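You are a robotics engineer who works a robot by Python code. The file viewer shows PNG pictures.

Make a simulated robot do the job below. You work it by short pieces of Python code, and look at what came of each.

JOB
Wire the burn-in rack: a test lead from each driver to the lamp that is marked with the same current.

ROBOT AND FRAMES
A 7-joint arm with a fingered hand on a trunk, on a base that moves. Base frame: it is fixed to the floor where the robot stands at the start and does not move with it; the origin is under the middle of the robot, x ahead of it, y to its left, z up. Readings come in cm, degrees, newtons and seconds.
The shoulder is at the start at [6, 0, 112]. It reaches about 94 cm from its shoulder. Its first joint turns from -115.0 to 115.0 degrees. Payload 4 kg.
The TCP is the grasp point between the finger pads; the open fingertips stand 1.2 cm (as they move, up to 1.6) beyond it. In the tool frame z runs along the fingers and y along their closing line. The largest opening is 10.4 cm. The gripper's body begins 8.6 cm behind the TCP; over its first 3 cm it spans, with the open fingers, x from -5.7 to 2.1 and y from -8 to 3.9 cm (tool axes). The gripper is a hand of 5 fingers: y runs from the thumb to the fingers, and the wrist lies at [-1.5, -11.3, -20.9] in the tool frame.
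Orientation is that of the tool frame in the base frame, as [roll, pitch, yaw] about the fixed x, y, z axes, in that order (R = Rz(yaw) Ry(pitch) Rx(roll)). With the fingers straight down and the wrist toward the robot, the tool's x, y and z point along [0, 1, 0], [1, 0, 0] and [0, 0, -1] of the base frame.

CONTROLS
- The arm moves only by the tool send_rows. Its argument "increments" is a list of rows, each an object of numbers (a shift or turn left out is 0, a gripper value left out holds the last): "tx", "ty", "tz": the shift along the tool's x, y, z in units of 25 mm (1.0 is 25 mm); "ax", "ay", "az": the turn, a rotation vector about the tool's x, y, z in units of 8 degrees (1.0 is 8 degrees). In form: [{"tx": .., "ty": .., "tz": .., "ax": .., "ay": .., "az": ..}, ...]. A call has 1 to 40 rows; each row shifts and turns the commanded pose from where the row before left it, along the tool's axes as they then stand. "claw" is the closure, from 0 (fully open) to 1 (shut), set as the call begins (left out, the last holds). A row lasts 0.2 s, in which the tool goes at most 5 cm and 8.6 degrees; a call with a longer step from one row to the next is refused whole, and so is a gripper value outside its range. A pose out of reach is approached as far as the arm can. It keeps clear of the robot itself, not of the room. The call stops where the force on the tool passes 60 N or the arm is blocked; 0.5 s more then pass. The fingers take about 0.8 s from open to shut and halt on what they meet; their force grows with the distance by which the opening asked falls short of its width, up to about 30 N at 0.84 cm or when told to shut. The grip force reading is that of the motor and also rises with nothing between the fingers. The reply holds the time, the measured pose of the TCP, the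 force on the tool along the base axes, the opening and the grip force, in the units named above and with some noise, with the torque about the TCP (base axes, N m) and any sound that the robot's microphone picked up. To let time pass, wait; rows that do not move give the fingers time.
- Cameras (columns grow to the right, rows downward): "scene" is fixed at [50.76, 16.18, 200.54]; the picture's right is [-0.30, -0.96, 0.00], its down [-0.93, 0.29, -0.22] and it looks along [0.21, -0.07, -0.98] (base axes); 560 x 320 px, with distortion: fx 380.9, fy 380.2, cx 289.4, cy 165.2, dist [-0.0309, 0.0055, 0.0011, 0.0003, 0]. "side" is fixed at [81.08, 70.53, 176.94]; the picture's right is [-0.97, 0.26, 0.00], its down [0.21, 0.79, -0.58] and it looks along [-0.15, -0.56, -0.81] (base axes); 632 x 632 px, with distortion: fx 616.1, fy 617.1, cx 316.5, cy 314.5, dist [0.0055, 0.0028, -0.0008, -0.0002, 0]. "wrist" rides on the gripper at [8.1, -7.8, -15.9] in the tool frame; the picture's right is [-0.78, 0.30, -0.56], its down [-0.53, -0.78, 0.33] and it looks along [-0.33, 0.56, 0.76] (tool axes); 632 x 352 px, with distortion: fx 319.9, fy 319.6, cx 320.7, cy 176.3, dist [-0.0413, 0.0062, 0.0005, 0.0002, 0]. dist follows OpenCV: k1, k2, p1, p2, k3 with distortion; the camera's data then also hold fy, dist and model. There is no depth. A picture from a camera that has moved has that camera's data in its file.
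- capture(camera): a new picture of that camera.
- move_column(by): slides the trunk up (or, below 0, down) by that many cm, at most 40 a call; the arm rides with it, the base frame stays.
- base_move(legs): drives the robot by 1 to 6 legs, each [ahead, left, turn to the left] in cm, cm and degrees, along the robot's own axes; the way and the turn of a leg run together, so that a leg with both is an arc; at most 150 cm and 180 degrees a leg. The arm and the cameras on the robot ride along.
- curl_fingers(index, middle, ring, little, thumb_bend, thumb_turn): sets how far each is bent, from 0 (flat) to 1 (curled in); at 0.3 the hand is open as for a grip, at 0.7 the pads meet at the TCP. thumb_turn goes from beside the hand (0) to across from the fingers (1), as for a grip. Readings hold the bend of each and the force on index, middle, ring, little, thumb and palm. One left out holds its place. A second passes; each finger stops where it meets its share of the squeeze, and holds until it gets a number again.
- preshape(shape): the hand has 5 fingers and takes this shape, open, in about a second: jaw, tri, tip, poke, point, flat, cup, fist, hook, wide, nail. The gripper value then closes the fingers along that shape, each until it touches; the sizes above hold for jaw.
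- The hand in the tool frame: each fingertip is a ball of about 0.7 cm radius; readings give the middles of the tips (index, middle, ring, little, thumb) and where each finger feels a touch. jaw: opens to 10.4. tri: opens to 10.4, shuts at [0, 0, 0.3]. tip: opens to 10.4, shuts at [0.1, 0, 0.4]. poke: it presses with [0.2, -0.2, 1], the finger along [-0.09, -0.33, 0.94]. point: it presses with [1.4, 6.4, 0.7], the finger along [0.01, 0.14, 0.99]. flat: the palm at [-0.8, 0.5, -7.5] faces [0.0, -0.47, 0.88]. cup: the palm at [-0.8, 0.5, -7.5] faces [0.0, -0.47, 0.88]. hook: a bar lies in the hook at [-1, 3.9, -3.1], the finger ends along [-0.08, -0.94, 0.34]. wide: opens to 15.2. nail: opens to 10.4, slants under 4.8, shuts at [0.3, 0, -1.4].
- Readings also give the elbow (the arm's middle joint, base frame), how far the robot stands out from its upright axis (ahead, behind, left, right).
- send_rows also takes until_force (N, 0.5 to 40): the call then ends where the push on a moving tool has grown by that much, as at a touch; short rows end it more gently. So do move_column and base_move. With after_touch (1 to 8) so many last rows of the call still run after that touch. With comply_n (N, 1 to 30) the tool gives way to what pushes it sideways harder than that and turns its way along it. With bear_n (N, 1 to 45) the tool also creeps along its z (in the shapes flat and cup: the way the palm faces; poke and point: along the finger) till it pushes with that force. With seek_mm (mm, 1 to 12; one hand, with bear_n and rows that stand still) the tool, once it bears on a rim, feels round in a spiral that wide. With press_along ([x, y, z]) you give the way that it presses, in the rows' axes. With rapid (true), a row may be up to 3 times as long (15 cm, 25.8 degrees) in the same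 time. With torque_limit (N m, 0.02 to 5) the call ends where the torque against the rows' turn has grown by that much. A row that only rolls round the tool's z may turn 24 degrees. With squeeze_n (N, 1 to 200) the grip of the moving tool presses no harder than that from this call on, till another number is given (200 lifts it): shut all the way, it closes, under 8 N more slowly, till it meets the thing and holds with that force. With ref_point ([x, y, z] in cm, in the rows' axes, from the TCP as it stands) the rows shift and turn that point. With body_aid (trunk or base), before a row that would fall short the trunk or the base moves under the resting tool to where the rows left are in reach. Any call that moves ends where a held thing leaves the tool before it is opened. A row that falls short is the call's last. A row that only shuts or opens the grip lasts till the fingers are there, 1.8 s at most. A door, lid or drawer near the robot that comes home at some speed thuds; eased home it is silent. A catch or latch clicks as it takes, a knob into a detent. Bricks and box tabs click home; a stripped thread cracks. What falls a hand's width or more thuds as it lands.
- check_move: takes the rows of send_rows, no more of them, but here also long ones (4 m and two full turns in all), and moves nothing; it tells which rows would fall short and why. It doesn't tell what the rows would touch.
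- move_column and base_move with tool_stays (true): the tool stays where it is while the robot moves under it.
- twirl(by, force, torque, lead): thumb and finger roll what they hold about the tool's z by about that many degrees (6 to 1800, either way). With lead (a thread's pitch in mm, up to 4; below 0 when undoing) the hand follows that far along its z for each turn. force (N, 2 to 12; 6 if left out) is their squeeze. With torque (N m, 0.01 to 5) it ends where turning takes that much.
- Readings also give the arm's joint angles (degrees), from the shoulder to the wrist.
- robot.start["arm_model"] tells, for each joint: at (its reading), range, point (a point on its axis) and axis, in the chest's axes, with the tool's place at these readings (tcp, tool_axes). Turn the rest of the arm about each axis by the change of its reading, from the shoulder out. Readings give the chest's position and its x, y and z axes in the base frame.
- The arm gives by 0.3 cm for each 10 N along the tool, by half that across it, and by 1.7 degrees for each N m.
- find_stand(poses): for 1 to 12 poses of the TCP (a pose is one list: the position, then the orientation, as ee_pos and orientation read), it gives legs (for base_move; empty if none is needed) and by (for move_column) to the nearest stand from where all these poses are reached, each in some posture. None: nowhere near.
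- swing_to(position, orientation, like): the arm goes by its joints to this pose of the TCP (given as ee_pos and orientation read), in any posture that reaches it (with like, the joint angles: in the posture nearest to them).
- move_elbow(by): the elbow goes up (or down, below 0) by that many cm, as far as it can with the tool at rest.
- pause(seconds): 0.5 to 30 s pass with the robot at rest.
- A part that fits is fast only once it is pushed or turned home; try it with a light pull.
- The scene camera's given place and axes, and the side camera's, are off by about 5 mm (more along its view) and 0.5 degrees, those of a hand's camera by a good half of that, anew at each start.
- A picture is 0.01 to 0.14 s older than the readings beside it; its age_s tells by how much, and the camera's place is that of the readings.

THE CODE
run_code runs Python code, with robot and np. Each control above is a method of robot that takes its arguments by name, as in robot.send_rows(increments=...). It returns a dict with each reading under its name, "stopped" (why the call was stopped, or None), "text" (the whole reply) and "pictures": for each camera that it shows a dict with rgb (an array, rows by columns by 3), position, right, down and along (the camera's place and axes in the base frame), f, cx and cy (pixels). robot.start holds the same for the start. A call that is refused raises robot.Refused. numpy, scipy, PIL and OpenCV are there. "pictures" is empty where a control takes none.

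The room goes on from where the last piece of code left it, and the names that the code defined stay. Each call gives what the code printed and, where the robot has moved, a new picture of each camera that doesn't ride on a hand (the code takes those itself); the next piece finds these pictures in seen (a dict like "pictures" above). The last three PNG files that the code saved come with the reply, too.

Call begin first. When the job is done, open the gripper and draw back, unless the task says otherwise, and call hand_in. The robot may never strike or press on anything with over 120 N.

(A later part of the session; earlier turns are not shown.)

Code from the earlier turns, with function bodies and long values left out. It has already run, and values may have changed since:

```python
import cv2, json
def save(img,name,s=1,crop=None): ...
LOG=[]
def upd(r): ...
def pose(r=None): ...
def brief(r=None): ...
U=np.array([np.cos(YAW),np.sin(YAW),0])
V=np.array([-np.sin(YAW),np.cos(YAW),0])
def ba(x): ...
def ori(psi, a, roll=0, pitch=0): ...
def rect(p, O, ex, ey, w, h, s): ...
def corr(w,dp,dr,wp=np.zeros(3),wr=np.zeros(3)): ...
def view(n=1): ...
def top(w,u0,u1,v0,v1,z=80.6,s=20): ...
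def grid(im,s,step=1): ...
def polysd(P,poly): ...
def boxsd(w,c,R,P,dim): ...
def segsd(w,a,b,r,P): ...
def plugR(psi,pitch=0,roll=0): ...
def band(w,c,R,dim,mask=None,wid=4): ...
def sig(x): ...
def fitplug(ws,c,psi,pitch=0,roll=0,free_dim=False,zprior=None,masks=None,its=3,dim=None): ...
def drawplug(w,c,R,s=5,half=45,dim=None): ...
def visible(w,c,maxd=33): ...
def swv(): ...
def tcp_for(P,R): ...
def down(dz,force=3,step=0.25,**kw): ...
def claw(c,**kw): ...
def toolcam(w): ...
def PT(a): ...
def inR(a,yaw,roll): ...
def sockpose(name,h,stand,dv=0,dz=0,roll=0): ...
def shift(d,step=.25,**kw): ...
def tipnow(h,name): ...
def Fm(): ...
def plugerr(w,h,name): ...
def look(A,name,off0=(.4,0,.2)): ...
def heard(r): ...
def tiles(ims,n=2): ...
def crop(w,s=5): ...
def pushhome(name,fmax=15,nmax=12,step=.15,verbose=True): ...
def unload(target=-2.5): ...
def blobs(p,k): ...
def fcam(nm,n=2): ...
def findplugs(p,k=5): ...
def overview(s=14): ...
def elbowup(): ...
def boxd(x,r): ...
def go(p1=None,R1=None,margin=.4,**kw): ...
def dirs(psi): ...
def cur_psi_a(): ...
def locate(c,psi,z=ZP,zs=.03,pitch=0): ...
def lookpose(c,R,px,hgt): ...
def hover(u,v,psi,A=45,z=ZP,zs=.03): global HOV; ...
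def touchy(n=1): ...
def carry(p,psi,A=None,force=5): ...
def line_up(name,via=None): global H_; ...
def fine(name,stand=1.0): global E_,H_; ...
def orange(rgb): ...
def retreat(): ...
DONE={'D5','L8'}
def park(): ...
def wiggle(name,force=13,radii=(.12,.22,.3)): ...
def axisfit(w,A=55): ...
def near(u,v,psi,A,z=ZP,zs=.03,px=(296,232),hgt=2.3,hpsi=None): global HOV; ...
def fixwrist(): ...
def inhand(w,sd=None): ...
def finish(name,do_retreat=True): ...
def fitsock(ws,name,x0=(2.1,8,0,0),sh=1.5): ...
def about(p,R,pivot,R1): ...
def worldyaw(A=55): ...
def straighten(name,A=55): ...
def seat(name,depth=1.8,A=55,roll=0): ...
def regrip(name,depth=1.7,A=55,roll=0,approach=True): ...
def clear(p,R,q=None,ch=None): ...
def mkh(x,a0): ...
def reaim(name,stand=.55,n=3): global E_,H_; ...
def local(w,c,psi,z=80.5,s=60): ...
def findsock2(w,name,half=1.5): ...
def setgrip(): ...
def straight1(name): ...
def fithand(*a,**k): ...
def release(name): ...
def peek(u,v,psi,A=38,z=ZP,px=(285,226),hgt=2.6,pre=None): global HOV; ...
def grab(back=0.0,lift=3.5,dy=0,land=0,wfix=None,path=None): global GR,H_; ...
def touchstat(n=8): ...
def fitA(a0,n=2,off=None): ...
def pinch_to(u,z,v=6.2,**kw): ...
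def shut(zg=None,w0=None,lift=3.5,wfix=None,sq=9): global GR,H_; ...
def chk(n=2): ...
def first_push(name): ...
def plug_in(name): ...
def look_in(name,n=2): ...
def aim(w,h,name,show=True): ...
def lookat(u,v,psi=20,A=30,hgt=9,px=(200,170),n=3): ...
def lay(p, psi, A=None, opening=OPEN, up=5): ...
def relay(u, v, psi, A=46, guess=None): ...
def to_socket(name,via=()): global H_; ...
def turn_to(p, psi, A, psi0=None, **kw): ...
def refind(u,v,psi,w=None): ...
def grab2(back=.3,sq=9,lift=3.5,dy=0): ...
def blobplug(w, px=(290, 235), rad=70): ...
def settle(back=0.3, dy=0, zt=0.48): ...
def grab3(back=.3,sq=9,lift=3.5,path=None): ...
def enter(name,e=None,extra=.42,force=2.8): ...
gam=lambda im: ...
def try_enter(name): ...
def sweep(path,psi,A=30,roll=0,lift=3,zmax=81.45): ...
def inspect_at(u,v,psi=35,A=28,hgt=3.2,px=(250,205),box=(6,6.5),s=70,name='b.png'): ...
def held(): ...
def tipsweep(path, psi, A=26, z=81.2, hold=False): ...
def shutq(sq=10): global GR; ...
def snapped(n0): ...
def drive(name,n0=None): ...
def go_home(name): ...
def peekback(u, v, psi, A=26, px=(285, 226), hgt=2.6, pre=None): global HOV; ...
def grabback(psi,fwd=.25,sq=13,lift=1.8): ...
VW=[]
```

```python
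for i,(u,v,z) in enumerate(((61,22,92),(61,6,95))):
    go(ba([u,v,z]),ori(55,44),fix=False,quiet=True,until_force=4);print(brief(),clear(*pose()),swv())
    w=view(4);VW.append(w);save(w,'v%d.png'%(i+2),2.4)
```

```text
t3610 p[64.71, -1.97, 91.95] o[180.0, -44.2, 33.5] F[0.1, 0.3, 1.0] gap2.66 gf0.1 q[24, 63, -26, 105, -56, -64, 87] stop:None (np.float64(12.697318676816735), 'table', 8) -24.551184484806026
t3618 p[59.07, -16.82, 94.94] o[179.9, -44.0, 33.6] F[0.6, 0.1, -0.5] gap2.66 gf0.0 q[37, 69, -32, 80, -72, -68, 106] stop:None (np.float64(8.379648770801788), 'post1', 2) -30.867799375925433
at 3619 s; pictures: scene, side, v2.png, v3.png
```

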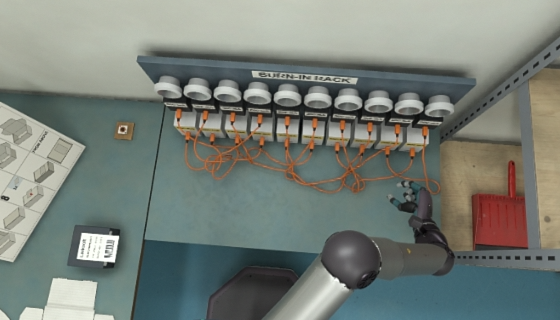

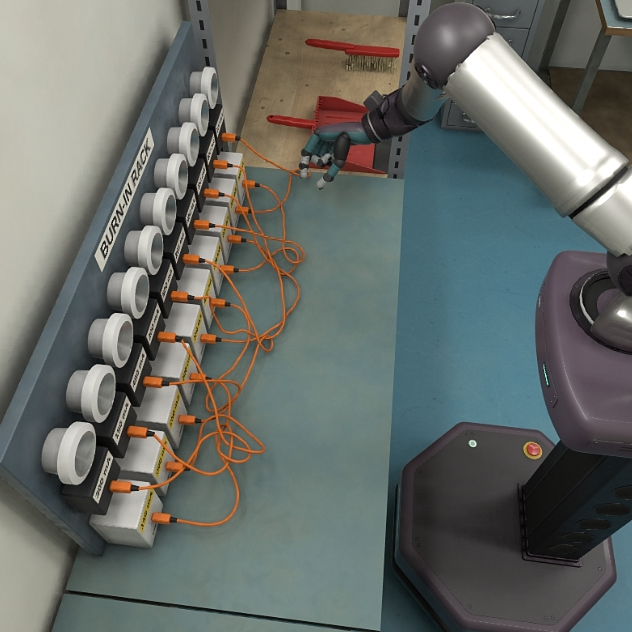

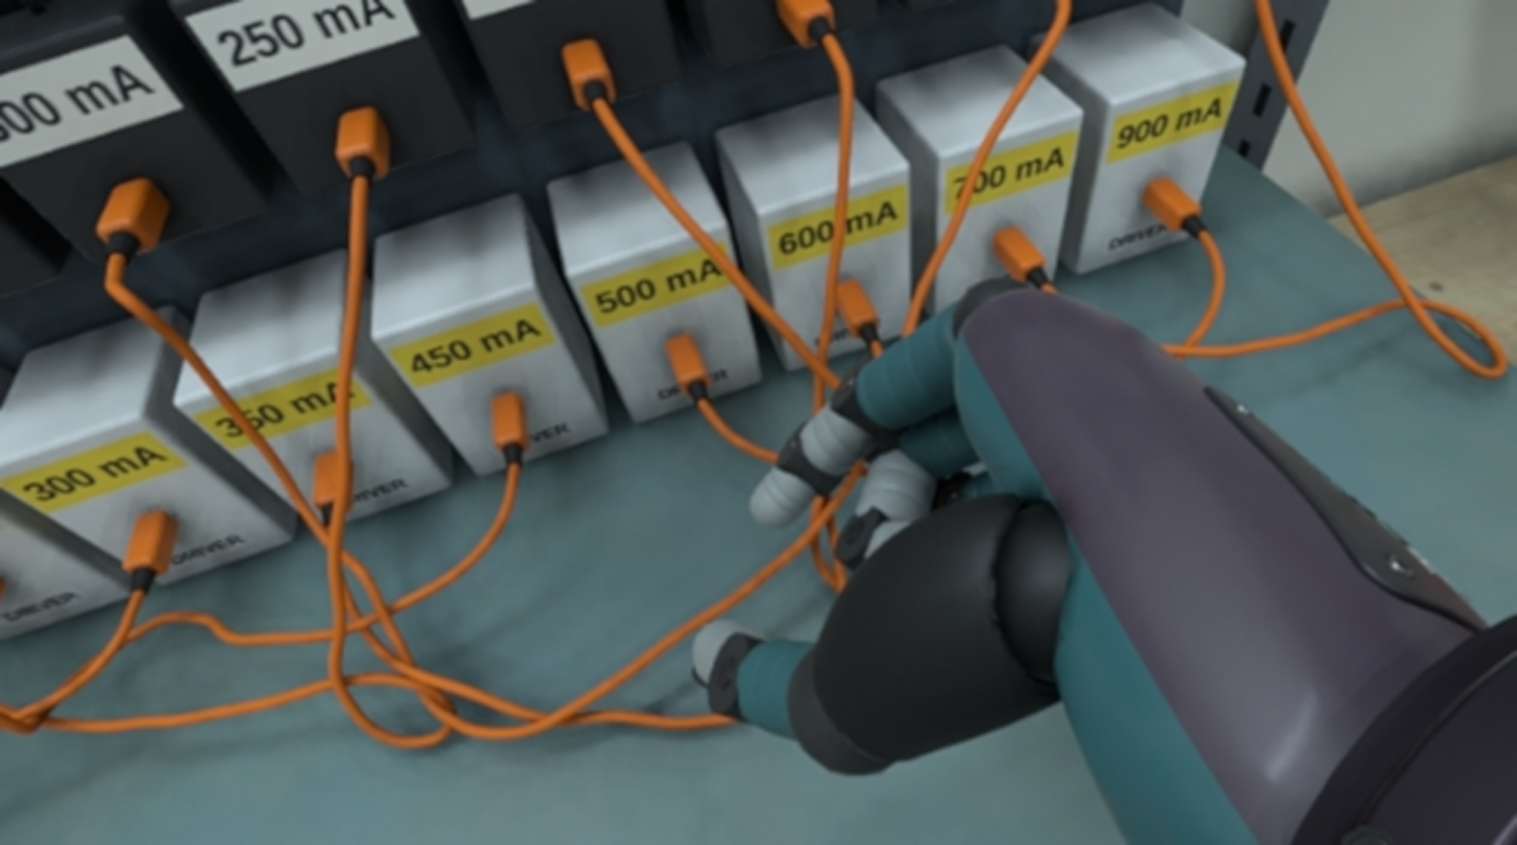

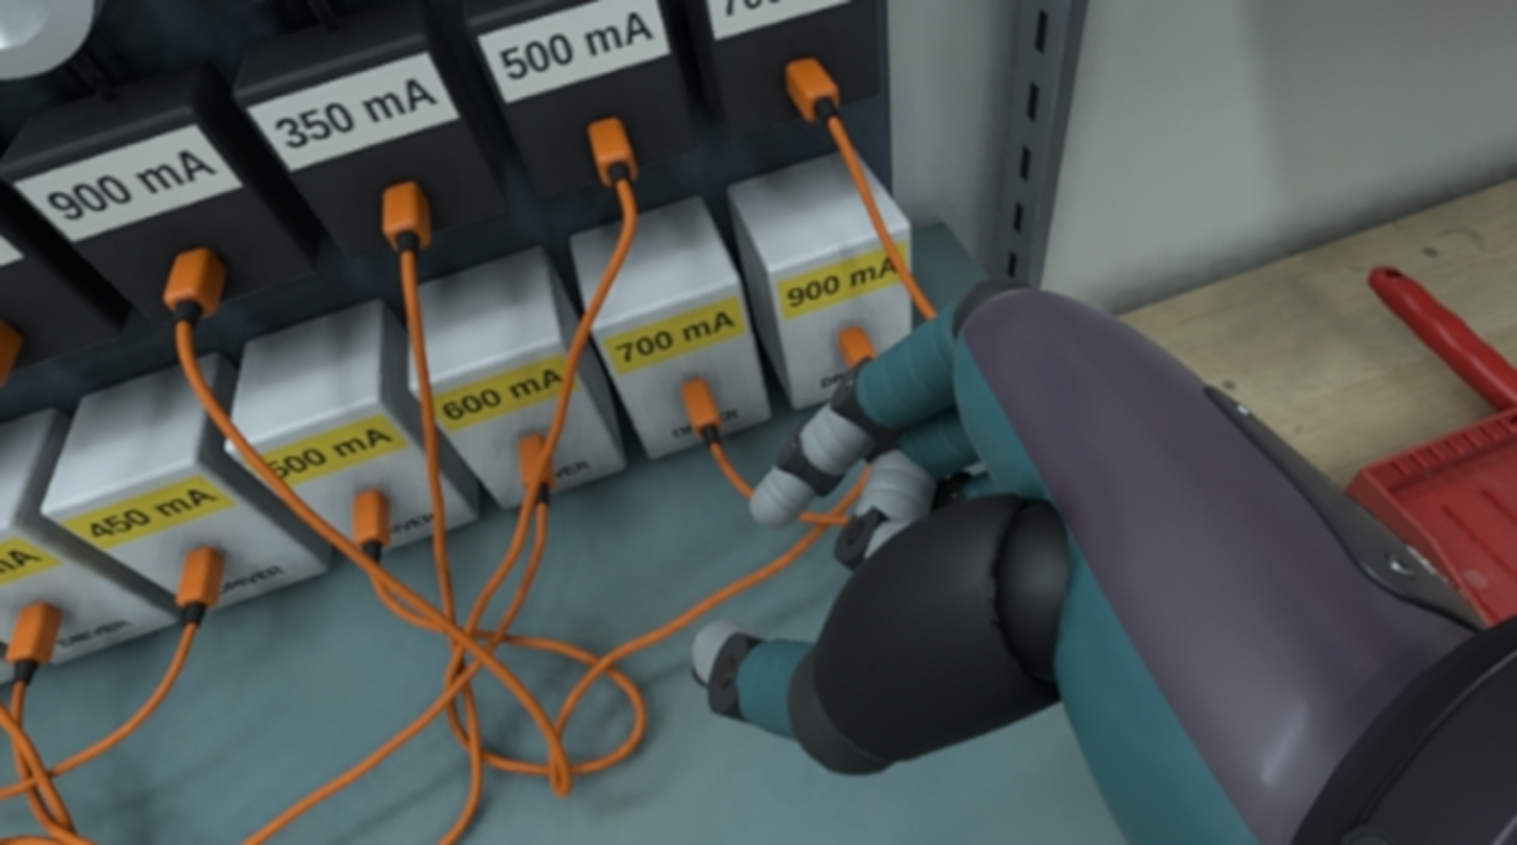

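```python
go(ba([58,10,91]),ori(35,34),fix=False,quiet=True,until_force=4);print(brief(),clear(*pose()),swv())
w=view(4);save(w,'v4.png',2.4)
go(ba([56,25,101]),ori(25,30),fix=False,quiet=True,until_force=4);elbowup()
park();r=claw(0.3);print(brief())
p=fcam('side')
a=rect(p,ba([86,76,96.4]),-V,-U,84,16,17);b=rect(p,ba([82,76,84.5]),-V,-U,84,16,17)
save(np.vstack([a,b]),'b.png');overview()
```

```text
t3622 p[57.32, -12.11, 91.16] o[179.9, -33.7, 13.1] F[-0.4, 0.3, 0.2] gap2.66 gf0.1 q[25, 64, -32, 104, -46, -51, 91] stop:None (np.float64(13.132003287454932), 'table', 10) -29.6888046834543
t3638 p[64.78, 36.62, 116.12] o[179.8, -25.0, -11.7] F[-0.28, 0.0, -0.01] gap7.43 gf0.0 q[-88, 7, -40, 124, 137, -66, -20] stop:None
0:(76.8,69.1,-5) 1:(76.8,52.4,-2) 2:(76.8,35.9,-6) 3:(77.0,27.7,-9) 4:(76.8,11.0,-10)
at 3638 s; pictures: scene, side, v4.png, b.png, ov.png
```

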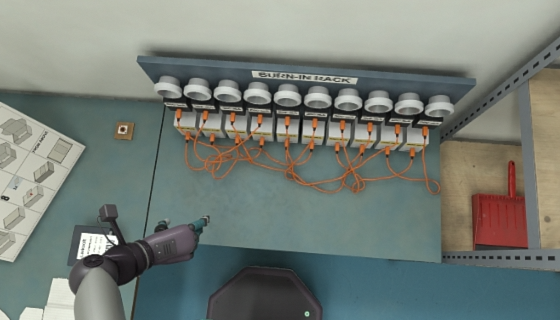

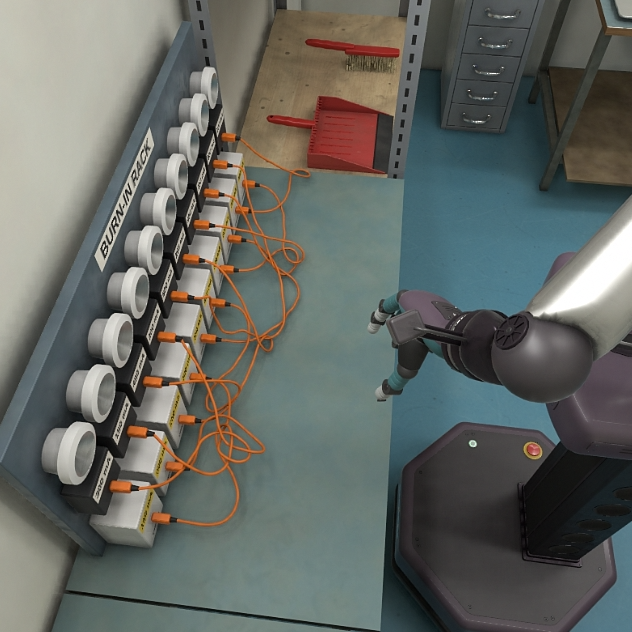

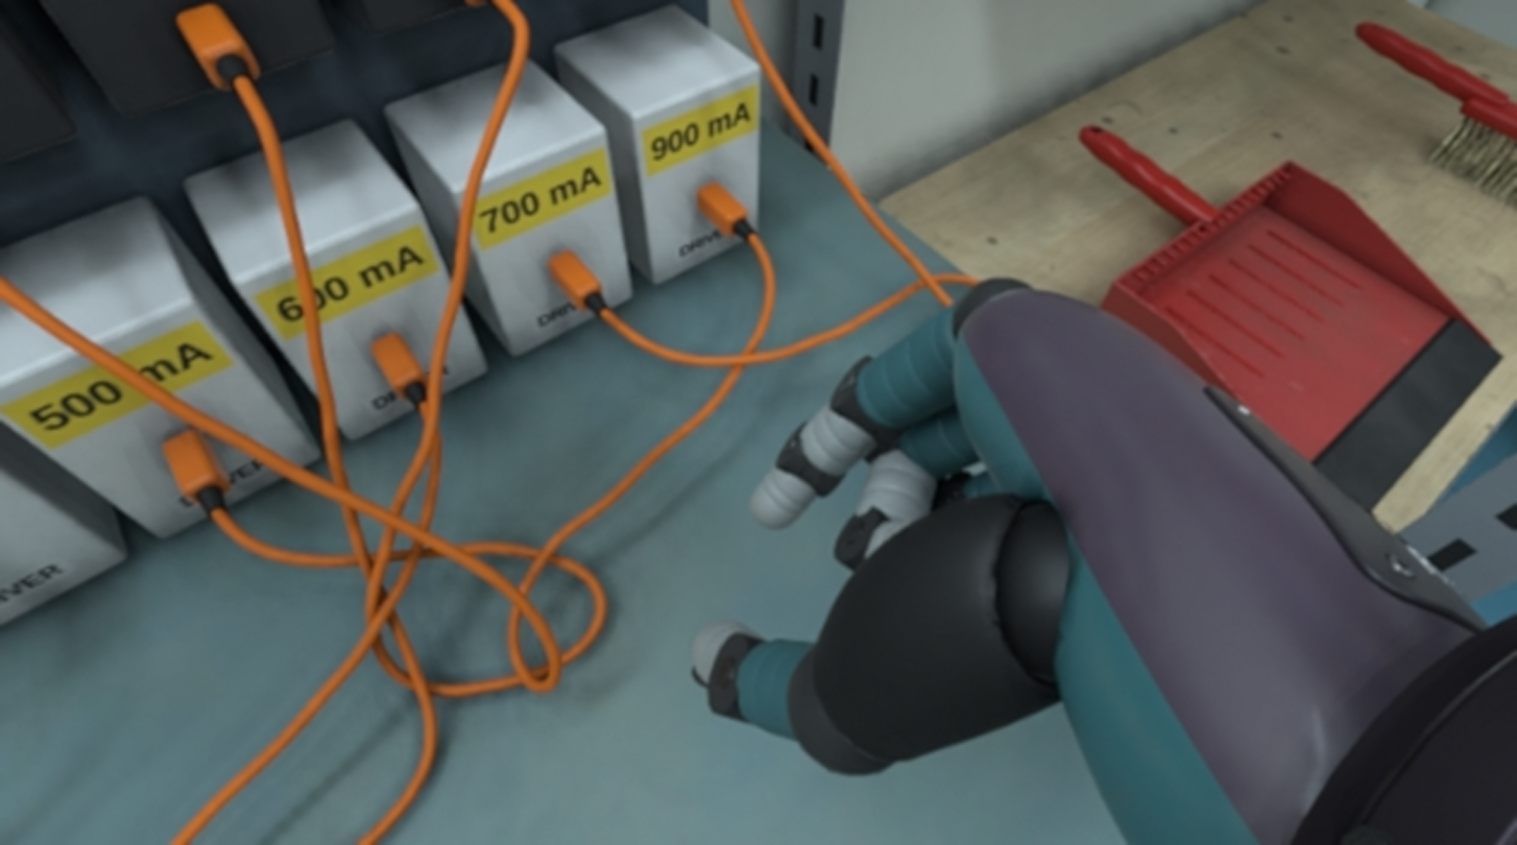

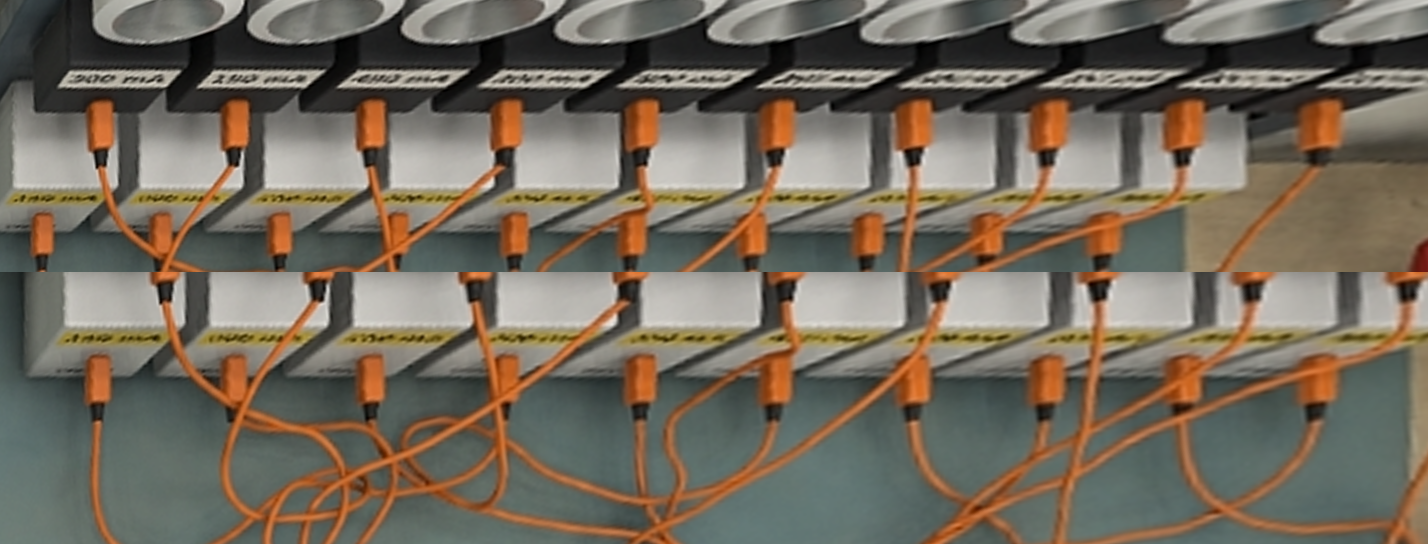

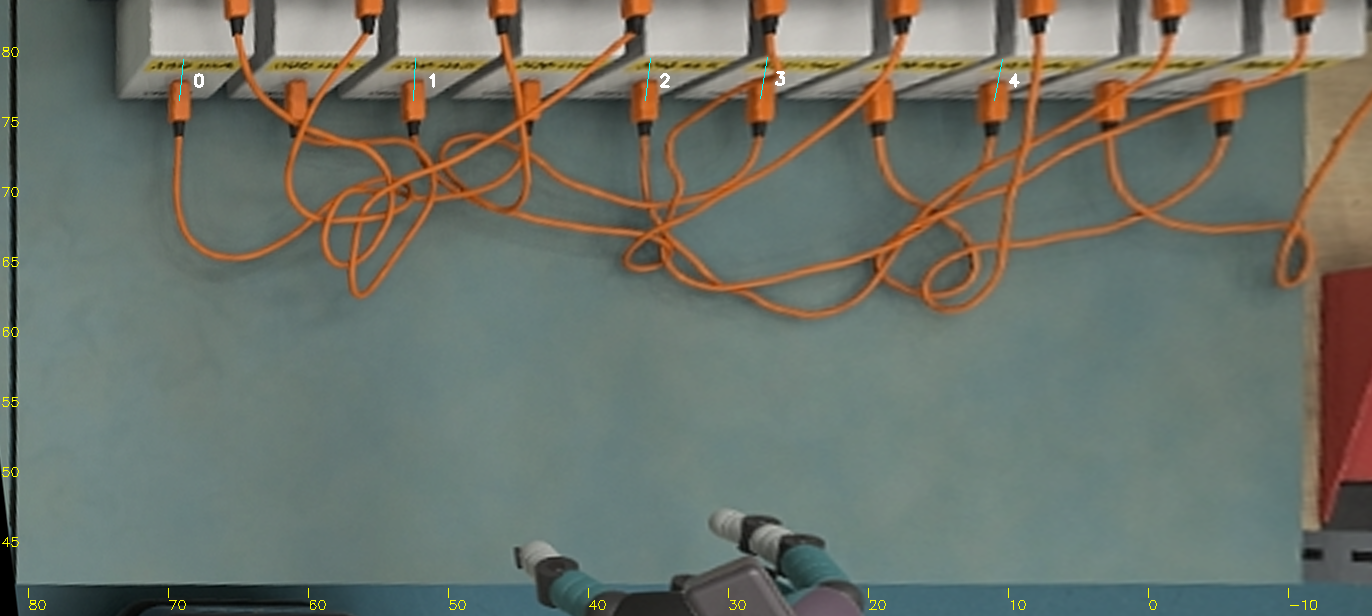

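```python
r=claw(0.0);r=upd(robot.pause(seconds=5));print(brief(),heard(r))
s0=robot.start['pictures'];n1=robot.capture(camera='scene')['pictures']['scene']['rgb'];n2=robot.capture(camera='side')['pictures']['side']['rgb']
save(cv2.resize(np.vstack([s0['scene']['rgb'],n1]),None,fx=2,fy=2,interpolation=cv2.INTER_CUBIC),'a.png')
save(np.hstack([s0['side']['rgb'],n2]),'b.png')
print('max force',max(np.linalg.norm(r['ft_force']) for r in LOG))
```

```text
t3649 p[64.79, 36.6, 116.11] o[179.8, -25.0, -11.7] F[0.0, 0.01, 0.06] gap9.02 gf0.0 q[-88, 7, -40, 124, 137, -66, -20] stop:None []
max force 19.79722202734515
at 3649 s; pictures: scene, side, a.png, b.png
```

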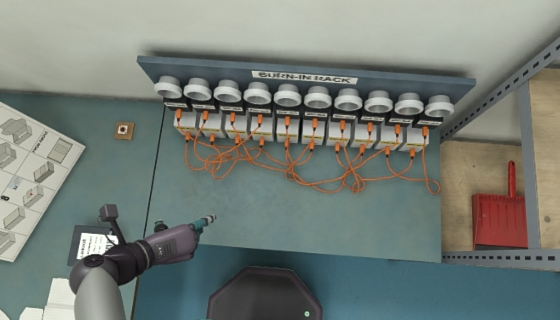

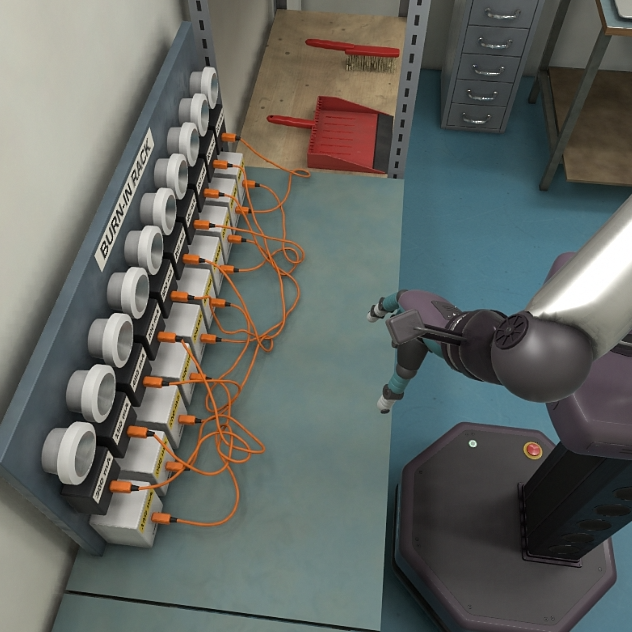

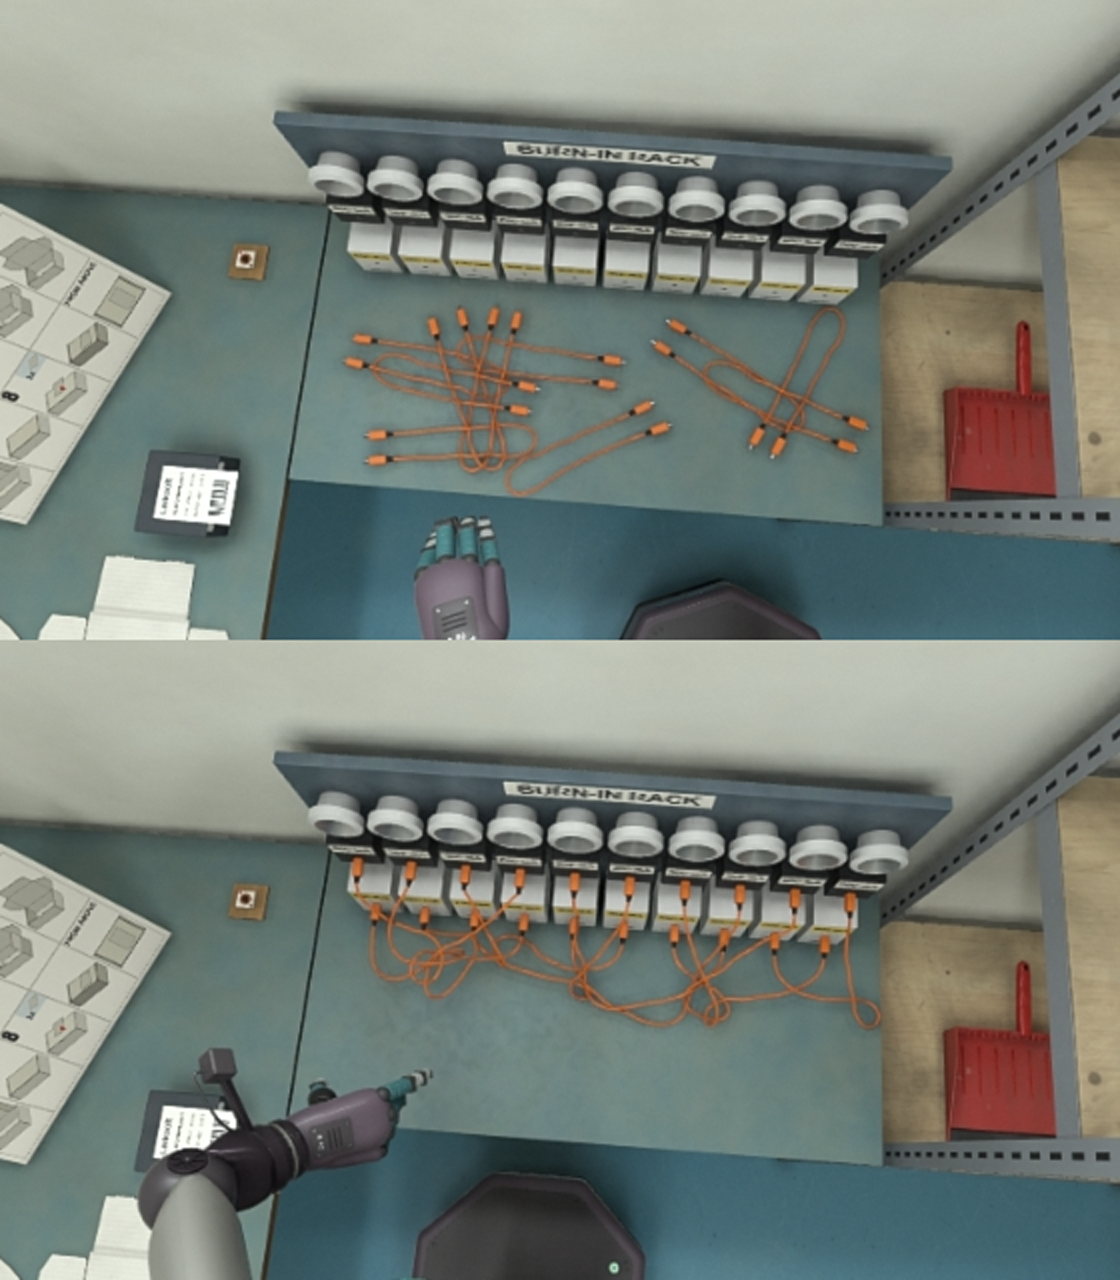

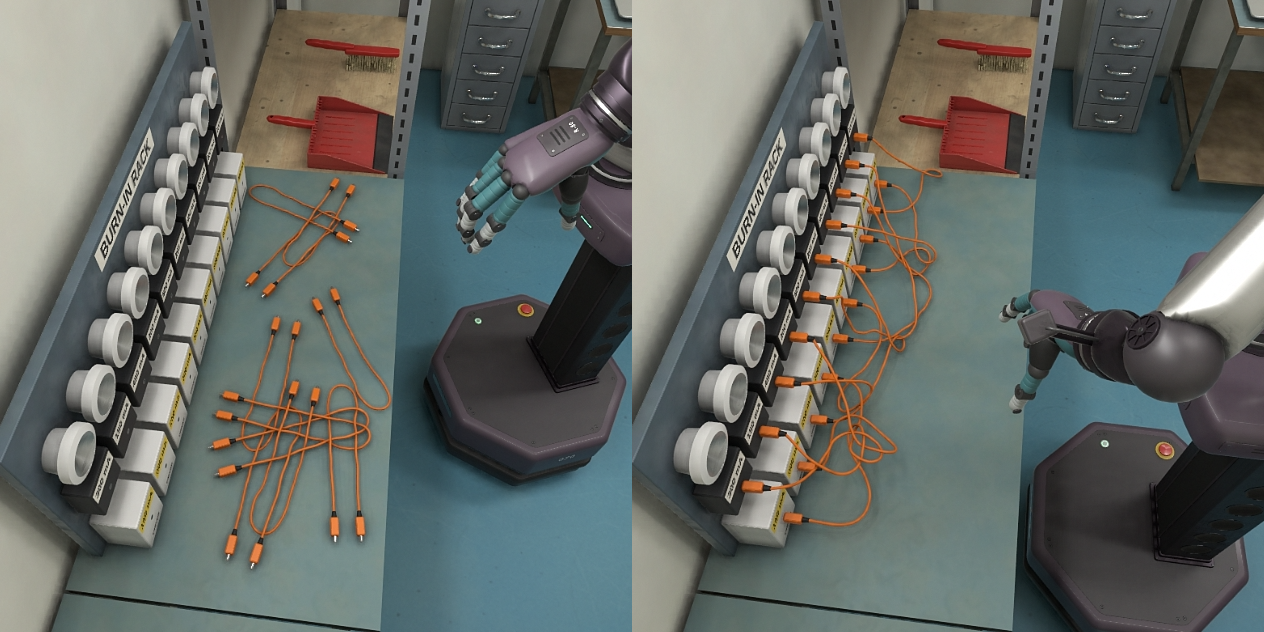

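Request:
hand_in()

```text
Handed in.
```

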